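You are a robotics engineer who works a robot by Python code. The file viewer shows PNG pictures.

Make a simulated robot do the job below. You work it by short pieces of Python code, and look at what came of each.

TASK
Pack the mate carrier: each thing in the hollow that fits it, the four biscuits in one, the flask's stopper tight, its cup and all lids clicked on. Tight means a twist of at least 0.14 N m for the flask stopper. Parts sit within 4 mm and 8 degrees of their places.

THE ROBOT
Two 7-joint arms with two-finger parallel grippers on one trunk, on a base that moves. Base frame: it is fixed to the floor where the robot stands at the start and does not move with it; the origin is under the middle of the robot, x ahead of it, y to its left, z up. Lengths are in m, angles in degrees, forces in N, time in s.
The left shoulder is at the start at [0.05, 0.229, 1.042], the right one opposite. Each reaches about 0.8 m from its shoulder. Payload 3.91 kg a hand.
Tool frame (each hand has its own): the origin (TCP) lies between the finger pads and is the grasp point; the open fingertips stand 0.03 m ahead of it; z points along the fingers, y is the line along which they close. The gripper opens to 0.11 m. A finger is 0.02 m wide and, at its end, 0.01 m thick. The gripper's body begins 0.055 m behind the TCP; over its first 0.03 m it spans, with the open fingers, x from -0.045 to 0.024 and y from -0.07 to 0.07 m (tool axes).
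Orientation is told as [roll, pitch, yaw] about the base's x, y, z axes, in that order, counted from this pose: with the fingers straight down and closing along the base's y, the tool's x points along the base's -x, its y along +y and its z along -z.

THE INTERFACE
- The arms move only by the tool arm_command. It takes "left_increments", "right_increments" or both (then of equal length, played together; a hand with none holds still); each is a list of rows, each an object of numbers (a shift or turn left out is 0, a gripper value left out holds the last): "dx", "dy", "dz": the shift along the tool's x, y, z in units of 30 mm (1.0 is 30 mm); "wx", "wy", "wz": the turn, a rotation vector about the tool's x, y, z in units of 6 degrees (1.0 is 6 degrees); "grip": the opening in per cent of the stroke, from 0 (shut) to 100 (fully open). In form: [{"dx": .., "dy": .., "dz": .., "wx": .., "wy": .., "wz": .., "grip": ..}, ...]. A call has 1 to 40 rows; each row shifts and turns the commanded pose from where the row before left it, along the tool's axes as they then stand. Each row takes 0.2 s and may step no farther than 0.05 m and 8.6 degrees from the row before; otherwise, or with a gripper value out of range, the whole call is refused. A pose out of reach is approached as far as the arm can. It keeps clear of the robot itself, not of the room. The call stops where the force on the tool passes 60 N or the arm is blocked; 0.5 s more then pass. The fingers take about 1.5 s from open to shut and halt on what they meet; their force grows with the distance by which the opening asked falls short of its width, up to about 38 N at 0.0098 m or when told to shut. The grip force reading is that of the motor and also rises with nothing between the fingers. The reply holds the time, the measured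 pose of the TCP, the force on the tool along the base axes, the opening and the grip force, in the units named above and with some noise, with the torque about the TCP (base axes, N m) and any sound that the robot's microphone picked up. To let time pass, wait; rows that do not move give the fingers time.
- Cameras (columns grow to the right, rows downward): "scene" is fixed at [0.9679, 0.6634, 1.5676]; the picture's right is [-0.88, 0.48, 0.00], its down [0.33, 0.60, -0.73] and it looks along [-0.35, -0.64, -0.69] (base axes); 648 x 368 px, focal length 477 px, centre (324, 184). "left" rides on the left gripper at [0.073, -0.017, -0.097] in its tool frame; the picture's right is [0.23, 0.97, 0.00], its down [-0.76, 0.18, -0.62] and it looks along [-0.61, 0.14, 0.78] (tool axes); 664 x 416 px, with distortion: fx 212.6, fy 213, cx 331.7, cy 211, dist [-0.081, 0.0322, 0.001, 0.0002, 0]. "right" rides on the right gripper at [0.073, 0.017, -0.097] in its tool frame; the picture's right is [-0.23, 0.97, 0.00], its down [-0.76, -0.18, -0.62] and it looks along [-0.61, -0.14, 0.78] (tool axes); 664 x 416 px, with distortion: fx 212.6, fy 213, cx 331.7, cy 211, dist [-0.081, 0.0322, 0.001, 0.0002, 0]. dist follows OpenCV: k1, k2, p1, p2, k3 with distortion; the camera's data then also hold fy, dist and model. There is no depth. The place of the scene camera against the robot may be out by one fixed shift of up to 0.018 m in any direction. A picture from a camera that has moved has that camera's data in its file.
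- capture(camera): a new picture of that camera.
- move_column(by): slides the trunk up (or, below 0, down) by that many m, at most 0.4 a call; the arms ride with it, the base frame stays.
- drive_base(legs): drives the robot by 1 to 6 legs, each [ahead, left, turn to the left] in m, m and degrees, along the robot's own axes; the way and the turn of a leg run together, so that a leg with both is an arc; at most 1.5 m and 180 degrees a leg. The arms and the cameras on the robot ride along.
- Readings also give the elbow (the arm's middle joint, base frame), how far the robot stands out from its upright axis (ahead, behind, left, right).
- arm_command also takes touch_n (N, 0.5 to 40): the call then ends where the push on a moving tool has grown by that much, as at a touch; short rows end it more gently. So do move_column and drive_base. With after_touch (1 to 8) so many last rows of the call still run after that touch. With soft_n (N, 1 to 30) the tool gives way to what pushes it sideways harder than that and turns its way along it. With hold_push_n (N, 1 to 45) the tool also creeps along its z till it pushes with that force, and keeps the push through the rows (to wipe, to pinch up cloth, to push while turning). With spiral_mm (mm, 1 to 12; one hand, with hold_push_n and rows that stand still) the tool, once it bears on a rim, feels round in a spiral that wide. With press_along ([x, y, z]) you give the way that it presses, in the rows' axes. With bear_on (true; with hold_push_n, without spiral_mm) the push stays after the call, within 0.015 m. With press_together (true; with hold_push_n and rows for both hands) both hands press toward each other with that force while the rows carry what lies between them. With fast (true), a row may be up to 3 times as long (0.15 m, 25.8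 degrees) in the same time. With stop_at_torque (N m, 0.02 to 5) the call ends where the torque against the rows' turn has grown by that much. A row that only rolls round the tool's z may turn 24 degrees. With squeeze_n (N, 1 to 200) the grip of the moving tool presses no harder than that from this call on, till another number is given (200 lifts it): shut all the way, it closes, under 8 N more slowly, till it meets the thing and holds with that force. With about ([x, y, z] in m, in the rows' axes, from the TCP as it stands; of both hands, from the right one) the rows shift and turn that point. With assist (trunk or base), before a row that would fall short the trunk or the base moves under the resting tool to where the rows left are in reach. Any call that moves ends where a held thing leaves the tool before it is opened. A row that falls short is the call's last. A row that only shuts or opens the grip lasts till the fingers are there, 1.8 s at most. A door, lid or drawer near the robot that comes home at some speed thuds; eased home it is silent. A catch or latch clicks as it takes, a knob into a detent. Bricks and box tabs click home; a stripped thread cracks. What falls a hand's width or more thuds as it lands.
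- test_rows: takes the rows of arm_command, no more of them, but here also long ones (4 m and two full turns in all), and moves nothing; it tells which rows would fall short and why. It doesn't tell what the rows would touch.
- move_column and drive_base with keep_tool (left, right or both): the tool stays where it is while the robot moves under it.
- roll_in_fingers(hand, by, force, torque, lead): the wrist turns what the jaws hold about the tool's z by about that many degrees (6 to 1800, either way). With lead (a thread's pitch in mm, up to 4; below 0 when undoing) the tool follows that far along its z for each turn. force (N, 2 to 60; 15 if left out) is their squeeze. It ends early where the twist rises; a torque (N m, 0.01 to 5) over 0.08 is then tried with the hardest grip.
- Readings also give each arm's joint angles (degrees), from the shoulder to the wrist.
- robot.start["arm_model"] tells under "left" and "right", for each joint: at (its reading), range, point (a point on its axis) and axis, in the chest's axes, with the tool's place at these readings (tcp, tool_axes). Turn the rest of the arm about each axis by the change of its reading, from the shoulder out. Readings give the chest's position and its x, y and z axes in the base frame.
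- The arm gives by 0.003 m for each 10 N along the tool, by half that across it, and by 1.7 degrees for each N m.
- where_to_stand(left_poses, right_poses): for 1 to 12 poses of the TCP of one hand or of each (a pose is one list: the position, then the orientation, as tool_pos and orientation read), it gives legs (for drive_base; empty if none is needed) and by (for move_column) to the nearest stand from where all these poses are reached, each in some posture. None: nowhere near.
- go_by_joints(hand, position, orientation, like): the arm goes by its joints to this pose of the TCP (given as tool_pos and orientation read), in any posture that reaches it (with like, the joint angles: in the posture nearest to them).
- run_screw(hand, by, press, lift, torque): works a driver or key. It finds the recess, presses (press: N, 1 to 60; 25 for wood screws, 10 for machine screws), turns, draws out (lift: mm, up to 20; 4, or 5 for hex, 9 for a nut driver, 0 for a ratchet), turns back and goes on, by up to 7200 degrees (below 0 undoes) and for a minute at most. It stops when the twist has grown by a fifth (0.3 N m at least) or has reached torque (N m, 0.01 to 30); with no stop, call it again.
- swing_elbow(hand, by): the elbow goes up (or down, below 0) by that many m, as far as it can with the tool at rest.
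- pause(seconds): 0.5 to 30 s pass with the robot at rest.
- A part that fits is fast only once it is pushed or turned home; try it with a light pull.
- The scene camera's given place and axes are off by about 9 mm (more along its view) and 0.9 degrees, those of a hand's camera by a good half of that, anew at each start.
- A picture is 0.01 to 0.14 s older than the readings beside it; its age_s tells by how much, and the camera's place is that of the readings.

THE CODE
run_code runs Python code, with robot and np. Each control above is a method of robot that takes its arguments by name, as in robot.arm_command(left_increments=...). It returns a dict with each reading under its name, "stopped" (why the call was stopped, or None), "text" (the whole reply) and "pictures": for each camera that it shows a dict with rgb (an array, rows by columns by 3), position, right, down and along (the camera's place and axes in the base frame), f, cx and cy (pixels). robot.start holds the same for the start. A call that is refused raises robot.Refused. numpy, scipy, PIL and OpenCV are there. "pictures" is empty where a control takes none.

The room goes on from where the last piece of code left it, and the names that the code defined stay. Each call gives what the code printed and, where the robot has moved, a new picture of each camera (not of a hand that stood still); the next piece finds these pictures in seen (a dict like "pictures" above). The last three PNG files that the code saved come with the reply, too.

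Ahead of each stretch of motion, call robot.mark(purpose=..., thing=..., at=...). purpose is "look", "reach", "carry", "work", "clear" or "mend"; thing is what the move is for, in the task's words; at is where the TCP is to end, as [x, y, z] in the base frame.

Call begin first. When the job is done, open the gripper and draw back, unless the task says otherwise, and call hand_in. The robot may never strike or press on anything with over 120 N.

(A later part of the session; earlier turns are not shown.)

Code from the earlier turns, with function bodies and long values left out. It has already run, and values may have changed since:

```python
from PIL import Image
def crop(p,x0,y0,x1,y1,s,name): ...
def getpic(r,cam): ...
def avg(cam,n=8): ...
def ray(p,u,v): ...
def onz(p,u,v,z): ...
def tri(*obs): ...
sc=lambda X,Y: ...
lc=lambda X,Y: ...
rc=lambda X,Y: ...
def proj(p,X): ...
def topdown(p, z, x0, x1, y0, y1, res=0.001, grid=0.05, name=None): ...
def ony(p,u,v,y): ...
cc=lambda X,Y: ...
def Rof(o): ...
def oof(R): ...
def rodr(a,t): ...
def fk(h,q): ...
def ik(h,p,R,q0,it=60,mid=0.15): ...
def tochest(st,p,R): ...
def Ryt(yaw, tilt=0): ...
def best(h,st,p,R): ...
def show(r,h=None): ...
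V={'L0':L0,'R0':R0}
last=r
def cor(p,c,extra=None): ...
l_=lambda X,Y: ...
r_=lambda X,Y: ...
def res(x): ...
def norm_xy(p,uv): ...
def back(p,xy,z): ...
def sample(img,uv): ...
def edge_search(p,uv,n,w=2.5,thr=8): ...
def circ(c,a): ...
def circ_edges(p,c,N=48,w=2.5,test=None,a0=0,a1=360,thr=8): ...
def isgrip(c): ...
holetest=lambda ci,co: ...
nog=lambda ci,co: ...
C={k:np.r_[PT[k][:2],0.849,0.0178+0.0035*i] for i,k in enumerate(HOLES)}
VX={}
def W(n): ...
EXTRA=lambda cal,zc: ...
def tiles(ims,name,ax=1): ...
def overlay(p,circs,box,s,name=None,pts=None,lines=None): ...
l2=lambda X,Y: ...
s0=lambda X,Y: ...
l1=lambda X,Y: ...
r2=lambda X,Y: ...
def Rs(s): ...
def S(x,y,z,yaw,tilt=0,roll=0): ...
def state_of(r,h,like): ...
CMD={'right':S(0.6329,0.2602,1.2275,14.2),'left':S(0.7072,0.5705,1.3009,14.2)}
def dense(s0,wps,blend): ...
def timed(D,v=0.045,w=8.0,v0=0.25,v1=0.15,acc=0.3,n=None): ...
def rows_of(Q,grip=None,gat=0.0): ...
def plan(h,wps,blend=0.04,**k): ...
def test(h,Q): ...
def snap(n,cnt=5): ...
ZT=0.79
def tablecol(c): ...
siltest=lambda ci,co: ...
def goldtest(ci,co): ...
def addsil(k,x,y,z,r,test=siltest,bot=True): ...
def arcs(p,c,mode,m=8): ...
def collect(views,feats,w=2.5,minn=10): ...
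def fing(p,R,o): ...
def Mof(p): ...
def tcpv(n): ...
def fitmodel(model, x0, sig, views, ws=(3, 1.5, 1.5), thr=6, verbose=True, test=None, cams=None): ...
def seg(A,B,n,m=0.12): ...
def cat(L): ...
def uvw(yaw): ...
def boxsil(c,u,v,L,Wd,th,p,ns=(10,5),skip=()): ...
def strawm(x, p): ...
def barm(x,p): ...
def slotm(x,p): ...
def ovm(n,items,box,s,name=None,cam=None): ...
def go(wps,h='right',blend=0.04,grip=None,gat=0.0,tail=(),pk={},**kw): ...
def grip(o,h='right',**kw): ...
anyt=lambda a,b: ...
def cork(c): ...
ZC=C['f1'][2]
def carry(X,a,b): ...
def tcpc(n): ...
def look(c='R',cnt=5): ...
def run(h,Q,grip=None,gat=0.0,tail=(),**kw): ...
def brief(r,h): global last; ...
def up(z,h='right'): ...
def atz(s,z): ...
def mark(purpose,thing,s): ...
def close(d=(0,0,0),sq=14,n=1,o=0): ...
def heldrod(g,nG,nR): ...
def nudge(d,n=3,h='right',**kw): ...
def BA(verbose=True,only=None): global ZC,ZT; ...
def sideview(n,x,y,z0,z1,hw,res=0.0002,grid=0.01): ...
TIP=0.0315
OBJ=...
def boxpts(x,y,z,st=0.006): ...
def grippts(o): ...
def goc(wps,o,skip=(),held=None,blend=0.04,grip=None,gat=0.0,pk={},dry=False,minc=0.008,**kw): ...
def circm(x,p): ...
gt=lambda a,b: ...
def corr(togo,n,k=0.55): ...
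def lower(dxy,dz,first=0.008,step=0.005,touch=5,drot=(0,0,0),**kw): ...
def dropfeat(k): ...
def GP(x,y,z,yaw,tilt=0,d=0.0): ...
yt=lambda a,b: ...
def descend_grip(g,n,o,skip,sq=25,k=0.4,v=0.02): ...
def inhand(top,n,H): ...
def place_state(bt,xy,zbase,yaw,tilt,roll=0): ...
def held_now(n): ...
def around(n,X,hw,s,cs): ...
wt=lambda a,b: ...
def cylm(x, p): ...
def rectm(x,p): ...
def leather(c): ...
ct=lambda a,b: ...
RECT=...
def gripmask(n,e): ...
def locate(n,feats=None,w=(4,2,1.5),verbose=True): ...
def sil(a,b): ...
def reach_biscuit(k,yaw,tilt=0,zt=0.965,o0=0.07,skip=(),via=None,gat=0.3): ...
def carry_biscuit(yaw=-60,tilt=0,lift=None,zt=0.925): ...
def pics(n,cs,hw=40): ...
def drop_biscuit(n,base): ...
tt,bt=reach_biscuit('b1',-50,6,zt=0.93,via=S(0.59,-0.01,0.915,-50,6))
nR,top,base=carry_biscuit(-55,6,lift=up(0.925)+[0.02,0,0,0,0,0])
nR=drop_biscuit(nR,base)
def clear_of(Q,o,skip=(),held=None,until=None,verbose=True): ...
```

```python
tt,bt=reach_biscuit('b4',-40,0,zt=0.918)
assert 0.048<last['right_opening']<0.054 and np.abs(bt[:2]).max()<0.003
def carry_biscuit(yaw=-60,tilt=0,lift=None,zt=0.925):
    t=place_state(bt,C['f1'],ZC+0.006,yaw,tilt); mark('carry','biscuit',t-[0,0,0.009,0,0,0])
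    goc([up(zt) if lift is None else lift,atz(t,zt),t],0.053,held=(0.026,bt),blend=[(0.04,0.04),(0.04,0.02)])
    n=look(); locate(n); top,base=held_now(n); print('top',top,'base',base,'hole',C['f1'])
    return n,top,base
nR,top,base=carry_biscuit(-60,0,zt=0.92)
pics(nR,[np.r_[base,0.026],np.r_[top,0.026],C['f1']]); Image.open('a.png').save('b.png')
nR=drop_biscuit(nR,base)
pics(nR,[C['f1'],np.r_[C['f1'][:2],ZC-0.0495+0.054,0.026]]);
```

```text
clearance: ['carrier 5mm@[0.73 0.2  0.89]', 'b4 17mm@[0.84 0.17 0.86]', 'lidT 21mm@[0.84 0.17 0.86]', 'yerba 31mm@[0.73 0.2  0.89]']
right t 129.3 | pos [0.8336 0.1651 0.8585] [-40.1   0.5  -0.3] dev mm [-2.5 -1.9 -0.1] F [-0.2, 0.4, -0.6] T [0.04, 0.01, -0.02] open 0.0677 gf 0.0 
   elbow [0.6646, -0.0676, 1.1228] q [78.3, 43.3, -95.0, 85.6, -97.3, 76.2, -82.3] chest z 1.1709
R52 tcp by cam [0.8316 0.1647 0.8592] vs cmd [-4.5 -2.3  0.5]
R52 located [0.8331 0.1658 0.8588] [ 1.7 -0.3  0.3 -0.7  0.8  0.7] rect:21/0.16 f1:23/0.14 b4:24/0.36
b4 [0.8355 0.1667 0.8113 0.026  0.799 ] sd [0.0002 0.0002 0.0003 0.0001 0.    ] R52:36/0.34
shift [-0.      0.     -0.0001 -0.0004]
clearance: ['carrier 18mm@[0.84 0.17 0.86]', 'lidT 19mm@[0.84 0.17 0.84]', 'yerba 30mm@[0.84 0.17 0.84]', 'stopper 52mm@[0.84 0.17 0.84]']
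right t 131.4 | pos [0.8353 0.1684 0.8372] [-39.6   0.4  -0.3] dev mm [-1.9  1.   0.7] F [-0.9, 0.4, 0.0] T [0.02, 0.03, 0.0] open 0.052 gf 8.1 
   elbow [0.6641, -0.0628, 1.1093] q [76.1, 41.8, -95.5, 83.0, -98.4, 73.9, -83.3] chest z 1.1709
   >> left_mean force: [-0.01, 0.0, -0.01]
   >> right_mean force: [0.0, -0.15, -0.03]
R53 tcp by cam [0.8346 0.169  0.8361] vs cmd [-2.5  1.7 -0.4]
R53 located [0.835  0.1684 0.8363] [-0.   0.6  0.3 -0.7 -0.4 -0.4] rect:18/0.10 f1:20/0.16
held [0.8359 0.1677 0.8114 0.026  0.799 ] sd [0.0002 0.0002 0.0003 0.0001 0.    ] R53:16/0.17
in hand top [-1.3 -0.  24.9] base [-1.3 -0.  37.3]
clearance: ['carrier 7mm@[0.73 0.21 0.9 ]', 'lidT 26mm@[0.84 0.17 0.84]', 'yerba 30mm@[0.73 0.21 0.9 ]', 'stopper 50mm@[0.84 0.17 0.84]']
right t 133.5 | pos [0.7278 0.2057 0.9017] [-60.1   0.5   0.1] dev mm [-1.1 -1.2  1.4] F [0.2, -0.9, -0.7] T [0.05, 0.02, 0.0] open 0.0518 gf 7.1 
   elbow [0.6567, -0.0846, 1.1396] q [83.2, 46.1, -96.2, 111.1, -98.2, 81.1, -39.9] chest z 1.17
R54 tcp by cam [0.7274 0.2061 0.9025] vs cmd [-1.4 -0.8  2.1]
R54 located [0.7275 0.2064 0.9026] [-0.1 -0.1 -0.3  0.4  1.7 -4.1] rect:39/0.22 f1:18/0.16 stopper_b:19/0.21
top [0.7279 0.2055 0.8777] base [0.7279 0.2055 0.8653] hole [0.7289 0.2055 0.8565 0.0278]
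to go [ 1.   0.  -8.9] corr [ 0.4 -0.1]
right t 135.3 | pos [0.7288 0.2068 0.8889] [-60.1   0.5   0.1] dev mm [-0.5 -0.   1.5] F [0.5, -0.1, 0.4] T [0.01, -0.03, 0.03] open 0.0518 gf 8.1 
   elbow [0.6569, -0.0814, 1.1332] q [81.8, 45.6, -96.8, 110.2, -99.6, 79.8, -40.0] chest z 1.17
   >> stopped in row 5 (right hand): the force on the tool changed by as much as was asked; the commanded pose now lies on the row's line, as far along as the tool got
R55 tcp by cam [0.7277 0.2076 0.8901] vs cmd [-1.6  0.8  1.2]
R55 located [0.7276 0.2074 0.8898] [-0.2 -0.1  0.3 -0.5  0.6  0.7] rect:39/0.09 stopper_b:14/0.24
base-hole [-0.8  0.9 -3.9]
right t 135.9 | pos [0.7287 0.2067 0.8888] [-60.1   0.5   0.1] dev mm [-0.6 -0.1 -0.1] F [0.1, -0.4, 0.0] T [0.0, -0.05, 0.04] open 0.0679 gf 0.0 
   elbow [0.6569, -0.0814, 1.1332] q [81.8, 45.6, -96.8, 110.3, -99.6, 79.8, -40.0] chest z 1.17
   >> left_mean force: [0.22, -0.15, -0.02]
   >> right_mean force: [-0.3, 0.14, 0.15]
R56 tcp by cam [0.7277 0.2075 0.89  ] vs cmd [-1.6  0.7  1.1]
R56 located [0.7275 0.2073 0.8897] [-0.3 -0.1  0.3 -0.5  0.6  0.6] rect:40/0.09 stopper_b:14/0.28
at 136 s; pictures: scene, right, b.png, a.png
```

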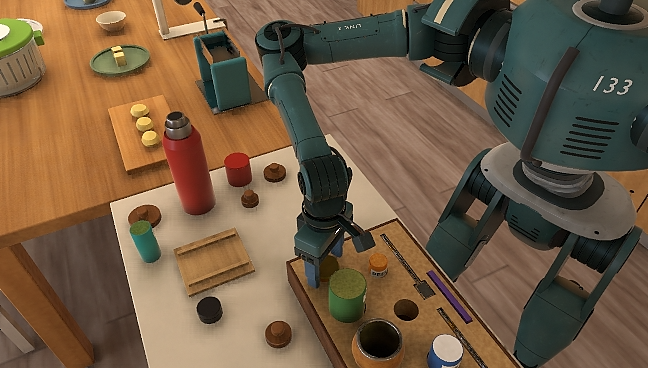

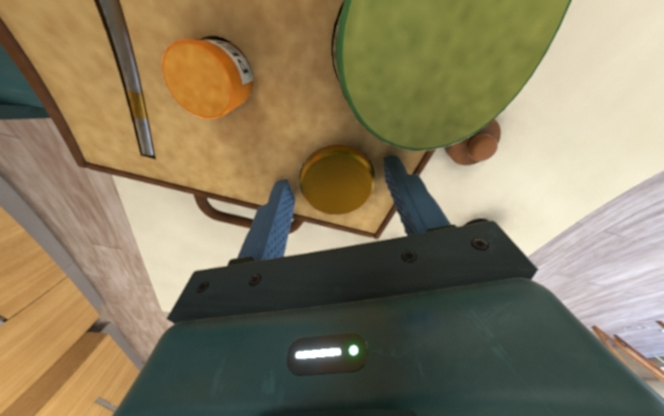

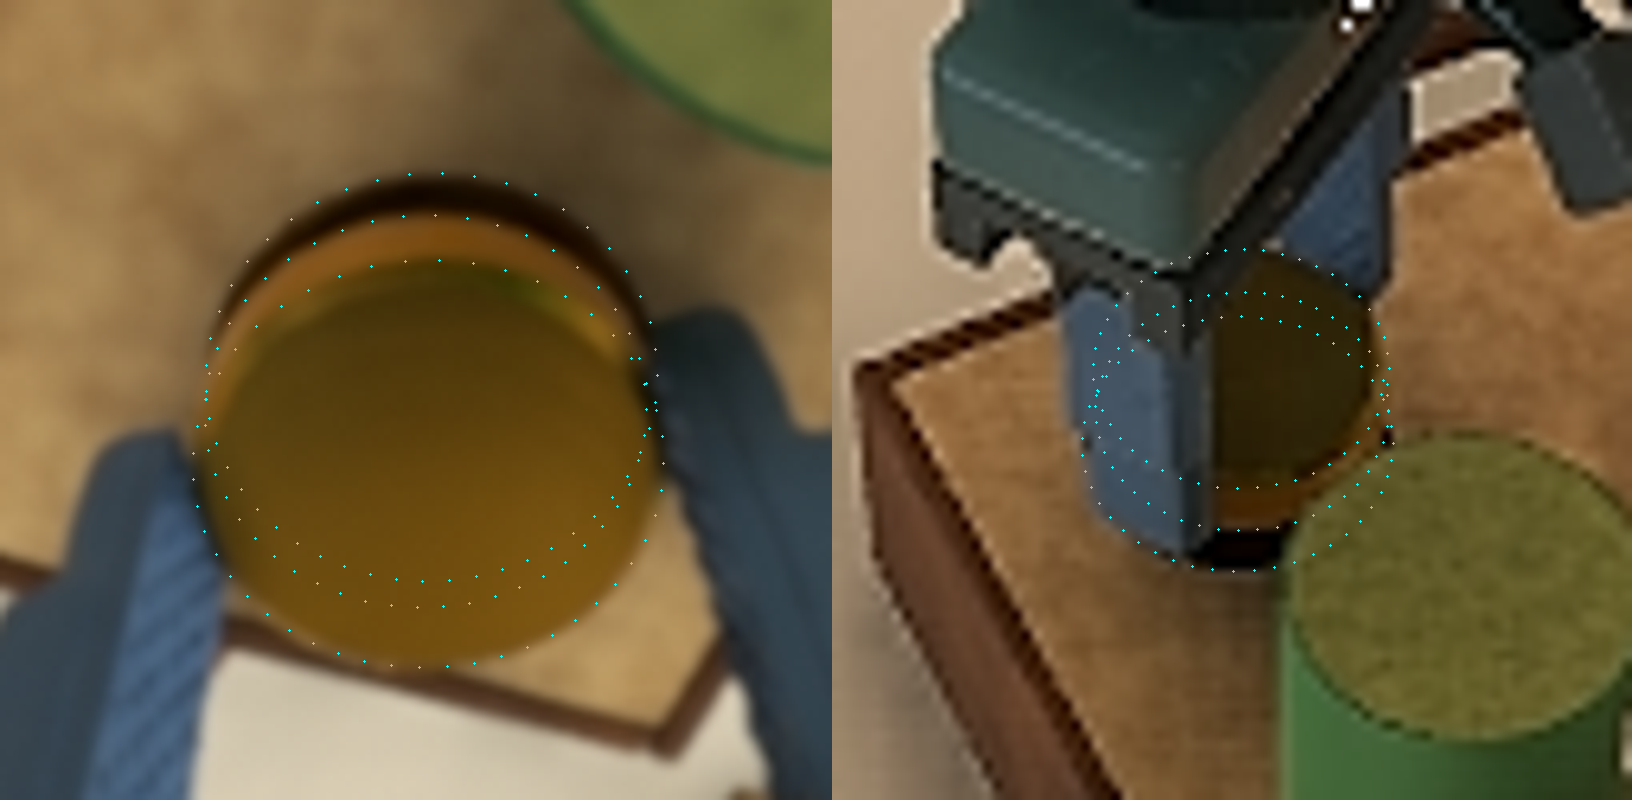

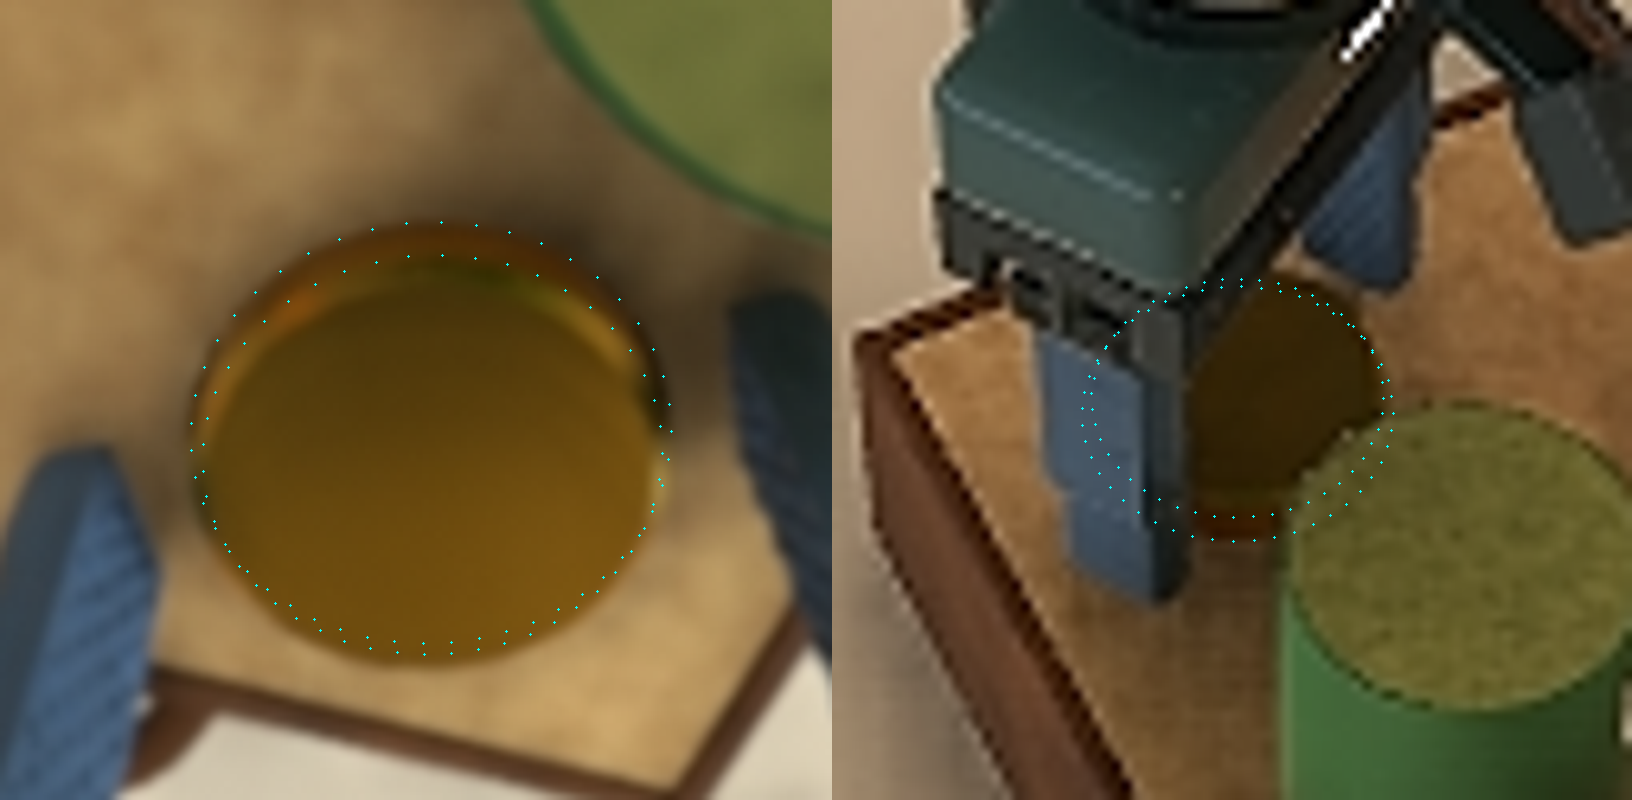

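```python
def farm(x,p,lim=4):
    a0,a1=arcs(p,np.array(x[:4]),'far',lim); a=np.radians(np.linspace(a0,a1,40)); return circ(x[:4],a),np.stack([-np.sin(a),np.cos(a),0*a],1)
print([n for n in V if n[0]=='S'][-9:])
for n,s_,z in (('R41','S18',0.8205),('R46','S20',0.834),('R51','S22',0.849),('R55',None,0.865),('R56','S24',0.863)):
    x=fitmodel(lambda x,p:farm(x,p,20),np.r_[C['f1'][:2],z,0.0256],[.002,.002,.004,.0002],[n]+([s_] if s_ else []),ws=(2,1.5,1.5),thr=3,verbose=n); print('   top above floor',x[2]-(ZC-0.049))
nL=look('L'); VX[nL]=VX['L8']
tiles([overlay(W('R55'),[],(270,110,400,235),6),overlay(W('R56'),[],(270,110,400,235),6)],'a.png')
tiles([sideview(n,*C[k][:2],0.78,0.83,0.035,0.00015) for n,k in (('R38','b1'),('R15','b2'),('L11','b1'))],'b.png')
```

```text
['S16', 'S17', 'S18', 'S19', 'S20', 'S21', 'S22', 'S23', 'S24']
R41 [0.7292 0.2054 0.8203 0.0257] sd [0.0001 0.0004 0.0007 0.0002] R41:39/0.12 S18:27/0.58
   top above floor 0.012783496634944158
R46 [0.7285 0.206  0.8351 0.0256] sd [0.0001 0.0004 0.0007 0.0002] R46:40/0.24 S20:30/0.64
   top above floor 0.027625652213998042
R51 [0.7283 0.2054 0.8498 0.0257] sd [0.0002 0.0004 0.0007 0.0002] R51:36/0.29 S22:26/0.63
   top above floor 0.04232259538230776
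R55 [0.728  0.2059 0.8651 0.0256] sd [0.0004 0.0009 0.0013 0.0002] R55:34/0.20
   top above floor 0.057659378089122804
R56 [0.728  0.2056 0.8649 0.0255] sd [0.0001 0.0004 0.0006 0.0002] R56:40/0.35 S24:32/0.67
   top above floor 0.057459479283761494
at 136 s; pictures: a.png, b.png
```

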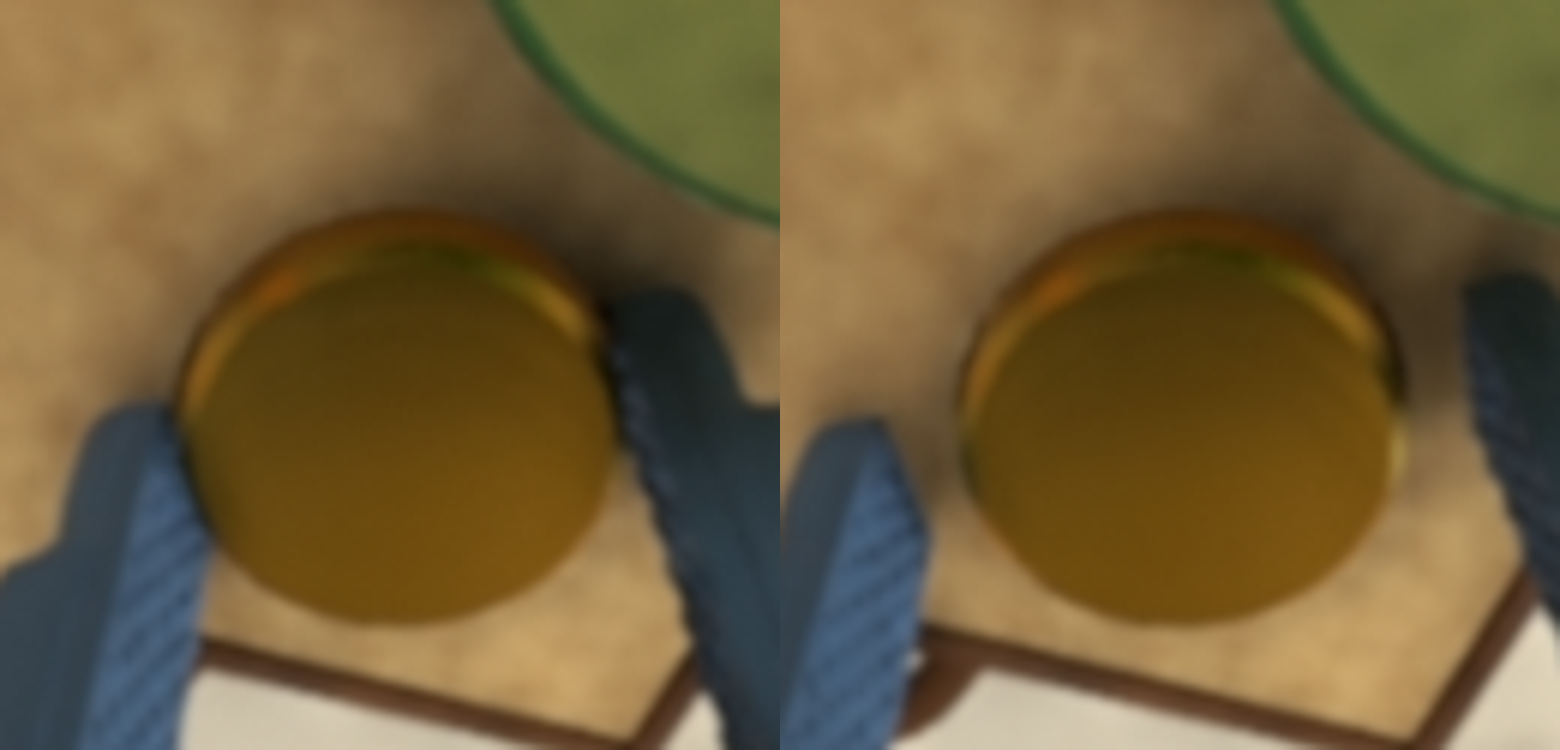

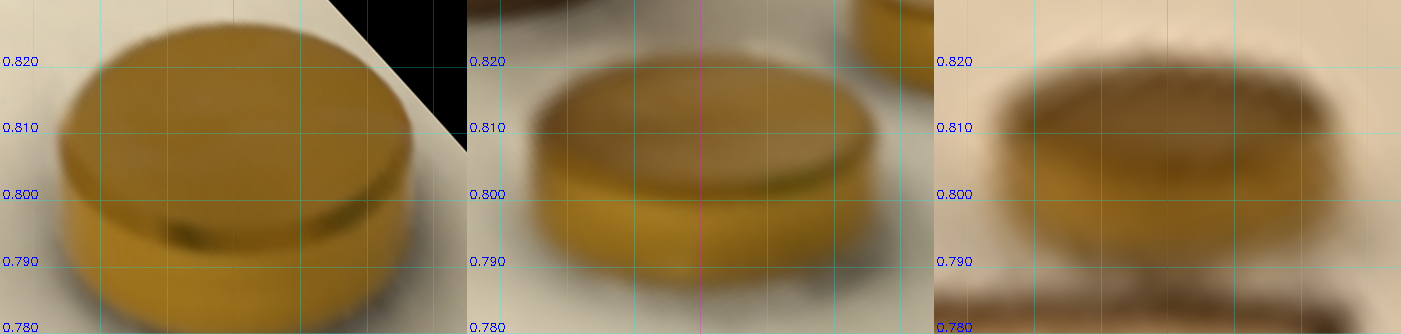

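```python
OBJ['bisc']=(*C['f1'][:2],0.026,0.867); dropfeat('f1')
def brown(c): return (c[:,0]>c[:,1]*1.35)&(c[:,1]>c[:,2]*1.15)&(c[:,0]>c[:,2]*1.9)
bt_=lambda a,b:(brown(a)^brown(b))
LID={}
for k,x0,vs in (('S',[0.678,-0.122,0.809,0.0255,ZT],['S0','R21','R3','L0','L1','R2']),('T',[0.845,0.251,0.809,0.022,ZT],['S0','L2','R2','R51','R49','R52']),('O',[0.764,-0.070,0.809,0.0185,ZT],['S0','R2','R31','R47','R42']),('Y',[0.984,-0.133,0.809,0.0325,ZT],['S0','R3','R2','L9'])):
    x0=np.array(x0)
    X,Y={'S':(874,365),'T':(892,1172),'O':(750,500),'Y':(223,582)}[k]; x0[:2]=onz(*s0(X,Y),0.804)[:2]
    LID[k]=fitmodel(cylm,x0,[.005,.005,.003,.002,.0005],vs,ws=(3,2,1.5),verbose='lid'+k,test=bt_)
tiles([np.concatenate([sideview(n,*LID[k][:2],0.775,0.85,0.037,0.00015,0.005) for n,k in row],1) for row in ((('R21','S'),('R3','S'),('L11','S')),(('R25','T'),('R17','T'),('L4','T')))],'a.png',0)
tiles([np.concatenate([sideview(n,*LID[k][:2],0.775,0.85,0.037,0.00015,0.005) for n,k in row],1) for row in ((('S0','O'),('R31','O'),('R2','O')),(('S0','Y'),('R3','Y'),('L9','Y')))],'b.png',0)
```

```text
lidS [ 0.6817 -0.1256  0.8108  0.0258  0.7987] sd [0.0001 0.0001 0.0002 0.0001 0.0002] S0:64/0.25 R21:51/0.59 R3:64/0.44 L0:64/0.23 L1:64/0.22 R2:64/0.23
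lidT [0.8456 0.254  0.8109 0.0224 0.7986] sd [0.0001 0.     0.0002 0.     0.0003] S0:63/0.27 L2:64/0.15 R2:64/0.35 R51:49/0.34 R49:52/0.23 R52:51/0.29
lidO [ 0.7663 -0.071   0.8106  0.0187  0.7985] sd [0.0001 0.0002 0.0004 0.0001 0.0003] S0:55/0.19 R2:64/0.36 R31:0/0.00 R47:0/0.00 R42:23/0.19
lidY [ 0.9828 -0.1315  0.8097  0.0327  0.7987] sd [0.0001 0.0003 0.0004 0.0001 0.0003] S0:54/0.23 R3:56/0.11 R2:63/0.22 L9:53/0.26
at 136 s; pictures: a.png, b.png
```

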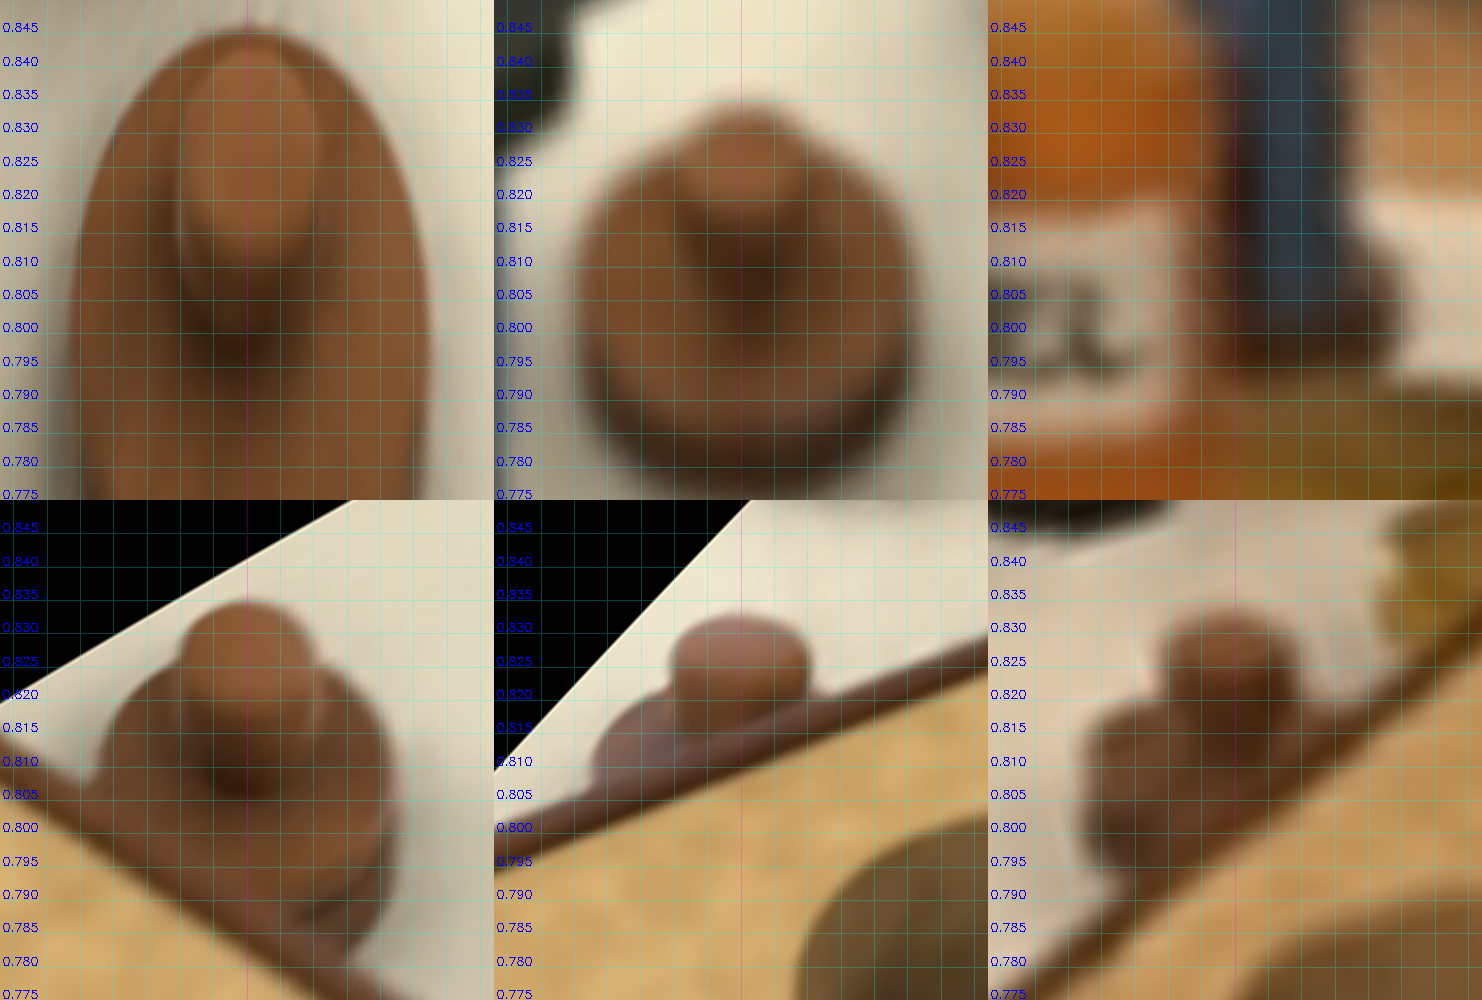

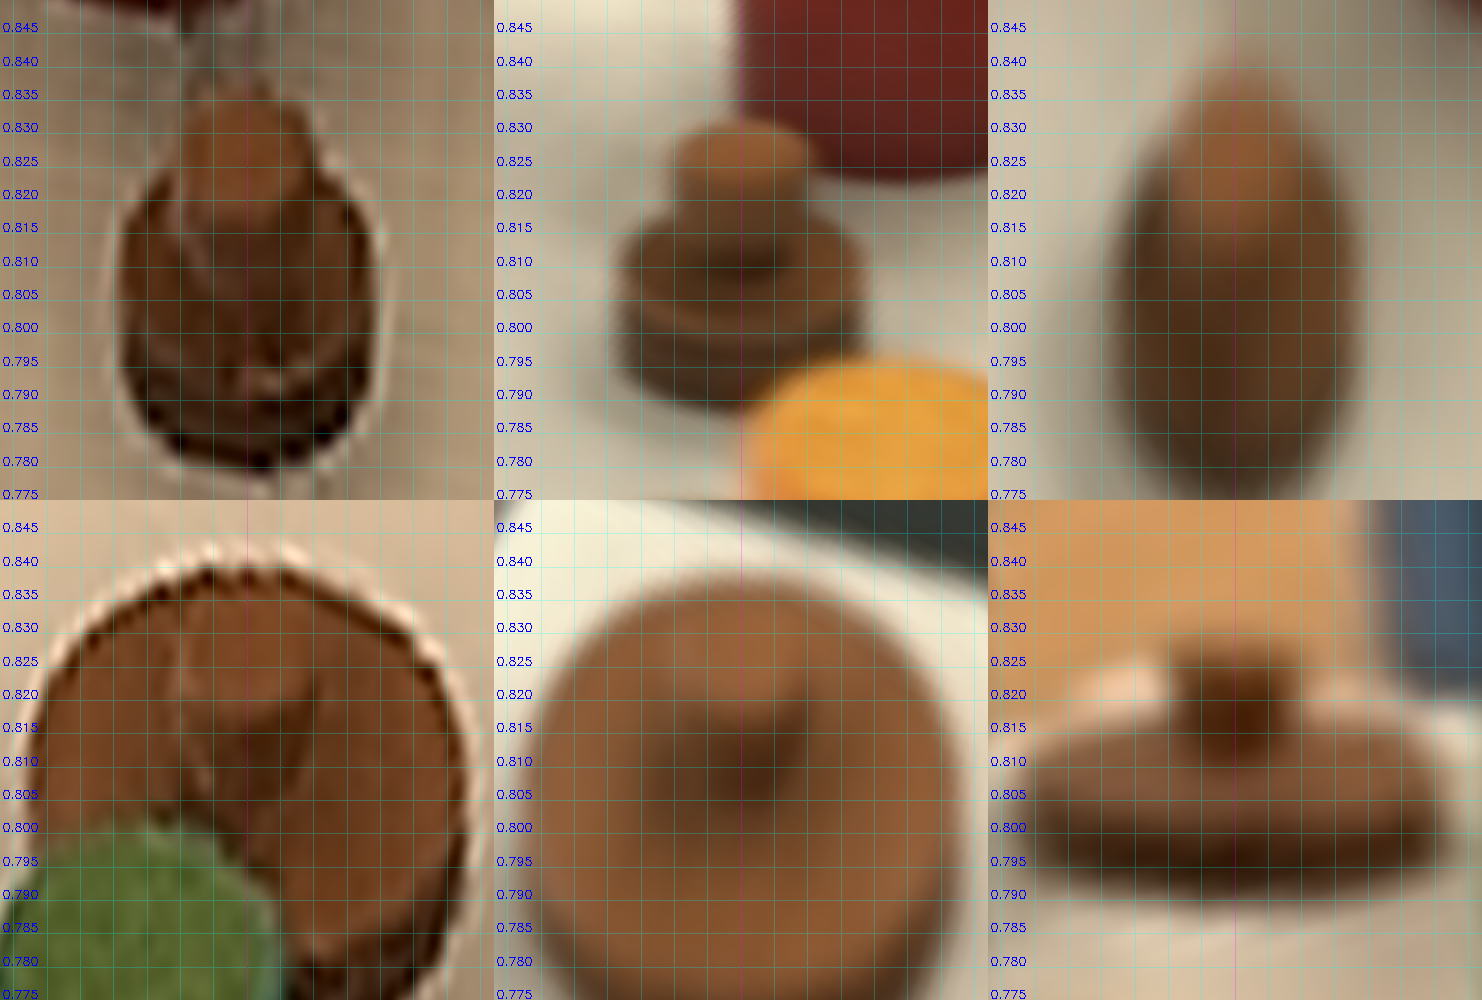

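```python
locate(nL)
TIN={}
TIN['S']=fitmodel(circm,np.r_[C['n3'][:2],0.899,0.0213],[.003,.003,.001,.0002],['S24',nL],ws=(3,2,1.5),verbose='sugar',test=lambda a,b:(a.min(1)>150)|(b.min(1)>150))
TIN['Y']=fitmodel(lambda x,p:farm(x,p,10),np.r_[C['f2'][:2],0.9225,0.0295],[.003,.003,.001,.0003],['R35','R36','R39','R44','R49','R56','S24',nL],ws=(4,2,1.5),verbose='yerba')
TIN['O']=fitmodel(lambda x,p:farm(x,p,10),np.r_[C['n1'][:2],0.8845,0.0153],[.003,.003,.001,.0003],['R39','R44','R49','R56','S24',nL],ws=(3,2,1.5),verbose='orange')
tiles([around('R56',TIN['O'][:3],55,5,[TIN['O']]),around('S24',TIN['S'][:3],25,11,[TIN['S']]),around(nL,TIN['S'][:3],25,11,[TIN['S'],TIN['O']])],'b.png')
for k in LID: OBJ['lid'+k]=(LID[k][0],LID[k][1],LID[k][3],0.826)
def reach_lid(k,yaw,tilt=0,zt=0.93,o0=0.07,skip=(),via=None,gat=0.3,mid=()):
    L=LID[k]; g=GP(L[0],L[1],0.8195,yaw,tilt,TIP-0.0065+0.009*np.sin(np.radians(abs(tilt)))); mark('reach','lid',g)
    goc([up(zt)]+list(mid)+[atz(g,zt) if via is None else via,atz(g,g[2]+0.026)],o0,skip=list(skip),blend=[(0.04,0.05)]+[0.1]*len(mid)+[(0.08,0.06)],grip=0.04,gat=gat,minc=0.004)
    n=look(); locate(n)
    b=fitmodel(cylm,L,[.004,.004,.0003,.0002,1e-4],[n],ws=(4,2,1.5),verbose='lid',test=bt_); print('shift',b-L)
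    assert np.abs(b[:2]-L[:2]).max()<0.003
    g[:2]+=(b-L)[:2]; g[2]-=0.6*(tcpc(n)[0][2]-CMD['right'][2])
    descend_grip(g,n,0.04,['lid'+k],sq=200); OBJ.pop('lid'+k)
    n=look(); locate(n)
    b=fitmodel(cylm,b,[.004,.004,.001,.0001,.001],[n],ws=(4,2,1.5),verbose='held',test=lambda a,b:bt_(a,b)&~isgrip(a)&~isgrip(b))
    ovm(n,[(cylm,b)],(260,100,420,250),6,'a.png')
    return inhand(b,n,0.012)
tt,bt=reach_lid('S',-30)
```

```text
L12 located [0.5965 0.6967 0.9897] [-0.6  1.   0.9 -0.7  0.9  0.2] rect:62/0.16 n2:31/0.12 f4:48/0.14 teal:22/0.17 teal_b:21/0.19 stopper:16/0.42 stopper_b:21/0.22
sugar [0.6526 0.4439 0.8987 0.0216] sd [0.0001 0.0002 0.0002 0.0001] S24:60/0.17 L12:60/0.18
yerba [0.7331 0.2898 0.9213 0.029 ] sd [0.0001 0.     0.0001 0.0001] R35:39/0.45 R36:7/0.42 R39:20/0.66 R44:19/0.49 R49:17/0.57 R56:19/0.76 S24:39/0.63 L12:35/0.21
orange [0.6479 0.2531 0.8861 0.0154] sd [0.0001 0.0001 0.0003 0.0001] R39:40/0.47 R44:40/0.41 R49:39/0.54 R56:40/0.53 S24:39/0.40 L12:32/0.68
clearance: ['carrier 7mm@[0.73 0.21 0.89]', 'bisc 9mm@[0.73 0.21 0.89]', 'lidS 16mm@[ 0.68 -0.13  0.87]', 'yerba 31mm@[0.73 0.21 0.89]']
right t 138.6 | pos [ 0.6813 -0.1287  0.8707] [-30.1   0.3  -0.4] dev mm [-1.  -3.4 -0.4] F [-0.7, -0.6, 0.1] T [0.04, -0.01, 0.01] open 0.0409 gf 0.1 
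   elbow [0.4296, -0.2447, 1.1717] q [80.5, 100.3, -102.9, 113.0, -96.9, 68.7, -122.0] chest z 1.1698
R57 tcp by cam [ 0.6811 -0.1286  0.8707] vs cmd [-1.3 -3.3 -0.4]
R57 located [ 0.6812 -0.1283  0.8706] [ 0.3 -0.1  0.   0.1  0.4 -0.6] teal:15/0.17 teal_b:13/0.18
lid [ 0.6812 -0.1247  0.8108  0.0259  0.7987] sd [0.0001 0.0001 0.0003 0.0001 0.0001] R57:52/0.17
shift [-0.0005  0.0009 -0.      0.      0.    ]
clearance: ['cup 43mm@[ 0.68 -0.12  0.86]', 'lidO 47mm@[ 0.68 -0.12  0.85]', 'flask 81mm@[ 0.68 -0.13  0.87]', 'neck 93mm@[ 0.68 -0.13  0.87]']
right t 140.3 | pos [ 0.6818 -0.1247  0.8455] [-30.1   0.3  -0.4] dev mm [-0.3 -1.4  0.1] F [-0.2, 0.0, 0.4] T [-0.04, -0.03, 0.02] open 0.0202 gf 37.9 
   elbow [0.4388, -0.2414, 1.1705] q [78.0, 97.8, -105.3, 111.4, -98.5, 64.0, -120.5] chest z 1.1698
   >> left_mean force: [-0.16, -0.18, 0.1]
   >> right_mean force: [-0.02, 0.14, 0.03]
R58 tcp by cam [ 0.6806 -0.1247  0.8455] vs cmd [-1.5 -1.4  0.1]
R58 located [ 0.6806 -0.1248  0.8455] [-0.   0.1 -0.  -0.1 -0.   0.1] teal_b:17/0.10
held [ 0.6809 -0.1248  0.8107  0.0258  0.7977] sd [0.0002 0.0002 0.0005 0.0001 0.0008] R58:39/0.34
in hand top [-0.5 -0.1 34.8] base [-0.6 -0.1 46.8]
at 140 s; pictures: scene, right, b.png, a.png
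```

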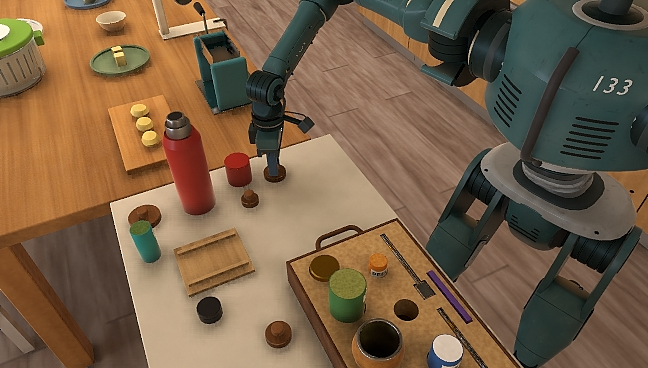

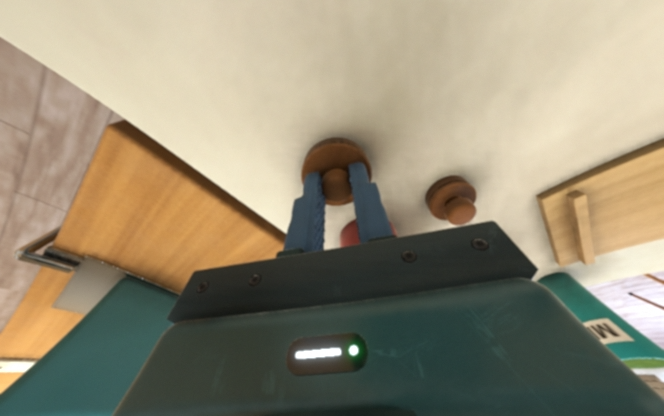

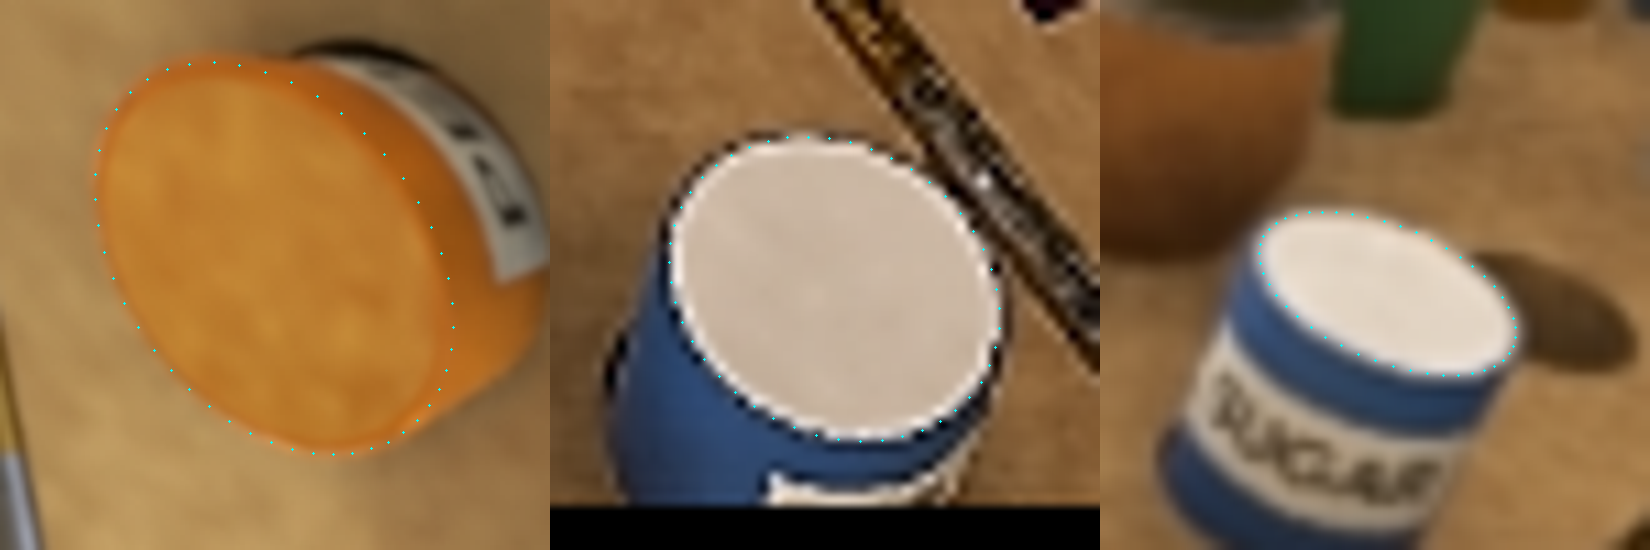

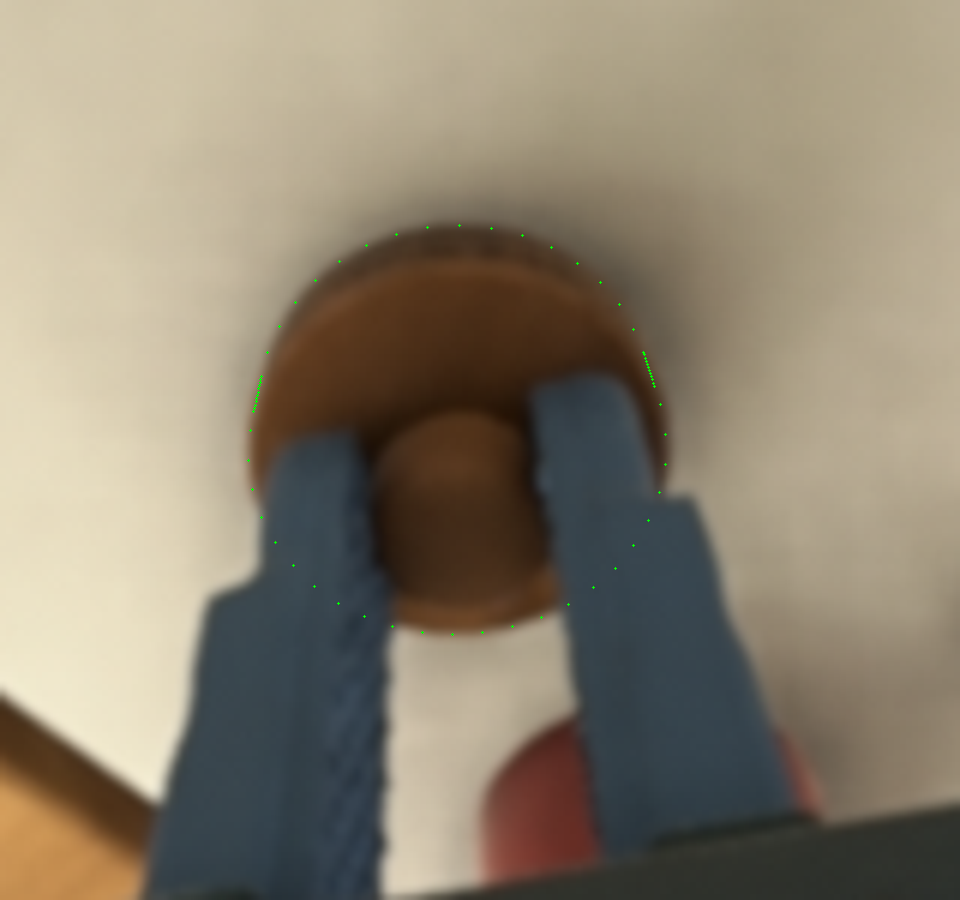

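```python
RT={'S':0.0225,'Y':0.0295,'O':0.0155,'T':0.019}
def carry_lid(k,yaw,tilt=0,zt=0.985,skip=(),mid=()):
    T=TIN[k]; t=place_state(bt,T,T[2]+0.008,yaw,tilt); mark('carry','lid',t-[0,0,0.016,0,0,0])
    goc([up(zt)]+list(mid)+[atz(t,zt),t],0.021,held=(LID[k][3],bt),skip=skip,blend=[(0.09,0.1)]+[0.1]*len(mid)+[(0.05,0.03)],minc=0.005)
    return check_lid(k)
def check_lid(k):
    T=TIN[k]
    n=look(); locate(n); top,base=held_now(n); print('top',top,'base',base,'tin',T,'lean',np.degrees((top-base)[:2]/0.012))
    nL=look('L'); VX[nL]=VX['L12']; locate(nL); nS=look('S')
    cs=[np.r_[base,LID[k][3]],np.r_[top,LID[k][3]],np.r_[T[:3],RT[k]],np.r_[T[:2],ZC,RT[k]]]
    overlay(W(n),cs,(270,100,400,225),7,'a.png'); tiles([around(nL,base,33,12,cs),around(nS,base,33,12,cs)],'b.png')
    return n,top,base
nR,top,base=carry_lid('S',-30)
```

```text
clearance: ['sugar 10mm@[0.65 0.44 0.95]', 'yerba 22mm@[0.66 0.28 0.98]', 'cup 29mm@[ 0.68 -0.12  0.85]', 'gourd 36mm@[0.66 0.4  0.98]']
right t 144.3 | pos [0.6522 0.4454 0.957 ] [-30.2   0.3  -0.4] dev mm [-0.7  0.9  2.9] F [0.1, -0.1, 1.4] T [0.03, 0.02, 0.01] open 0.0202 gf 37.4 
   elbow [0.685, 0.1463, 1.1557] q [88.3, 2.6, -91.9, 88.6, -91.7, 87.5, -49.7] chest z 1.1671
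R59 tcp by cam [0.6524 0.4463 0.9561] vs cmd [-0.5  1.8  2. ]
R59 located [0.6512 0.4457 0.9568] [-1.1  0.3 -0.9  1.4 -1.3 -1.3] rect:82/0.16 n2:47/0.08 f4:48/0.17
top [0.6515 0.4456 0.922 ] base [0.6515 0.4456 0.91  ] tin [0.6526 0.4439 0.8987 0.0216] lean [-0.1074 -0.2654]
L13 located [0.5965 0.6967 0.9896] [-0.6  1.   0.9 -0.7  0.9  0.2] rect:63/0.18 n2:23/0.11 f4:48/0.16 teal:22/0.14 teal_b:21/0.21 stopper:16/0.42 stopper_b:21/0.22
at 144 s; pictures: scene, right, a.png, b.png
```

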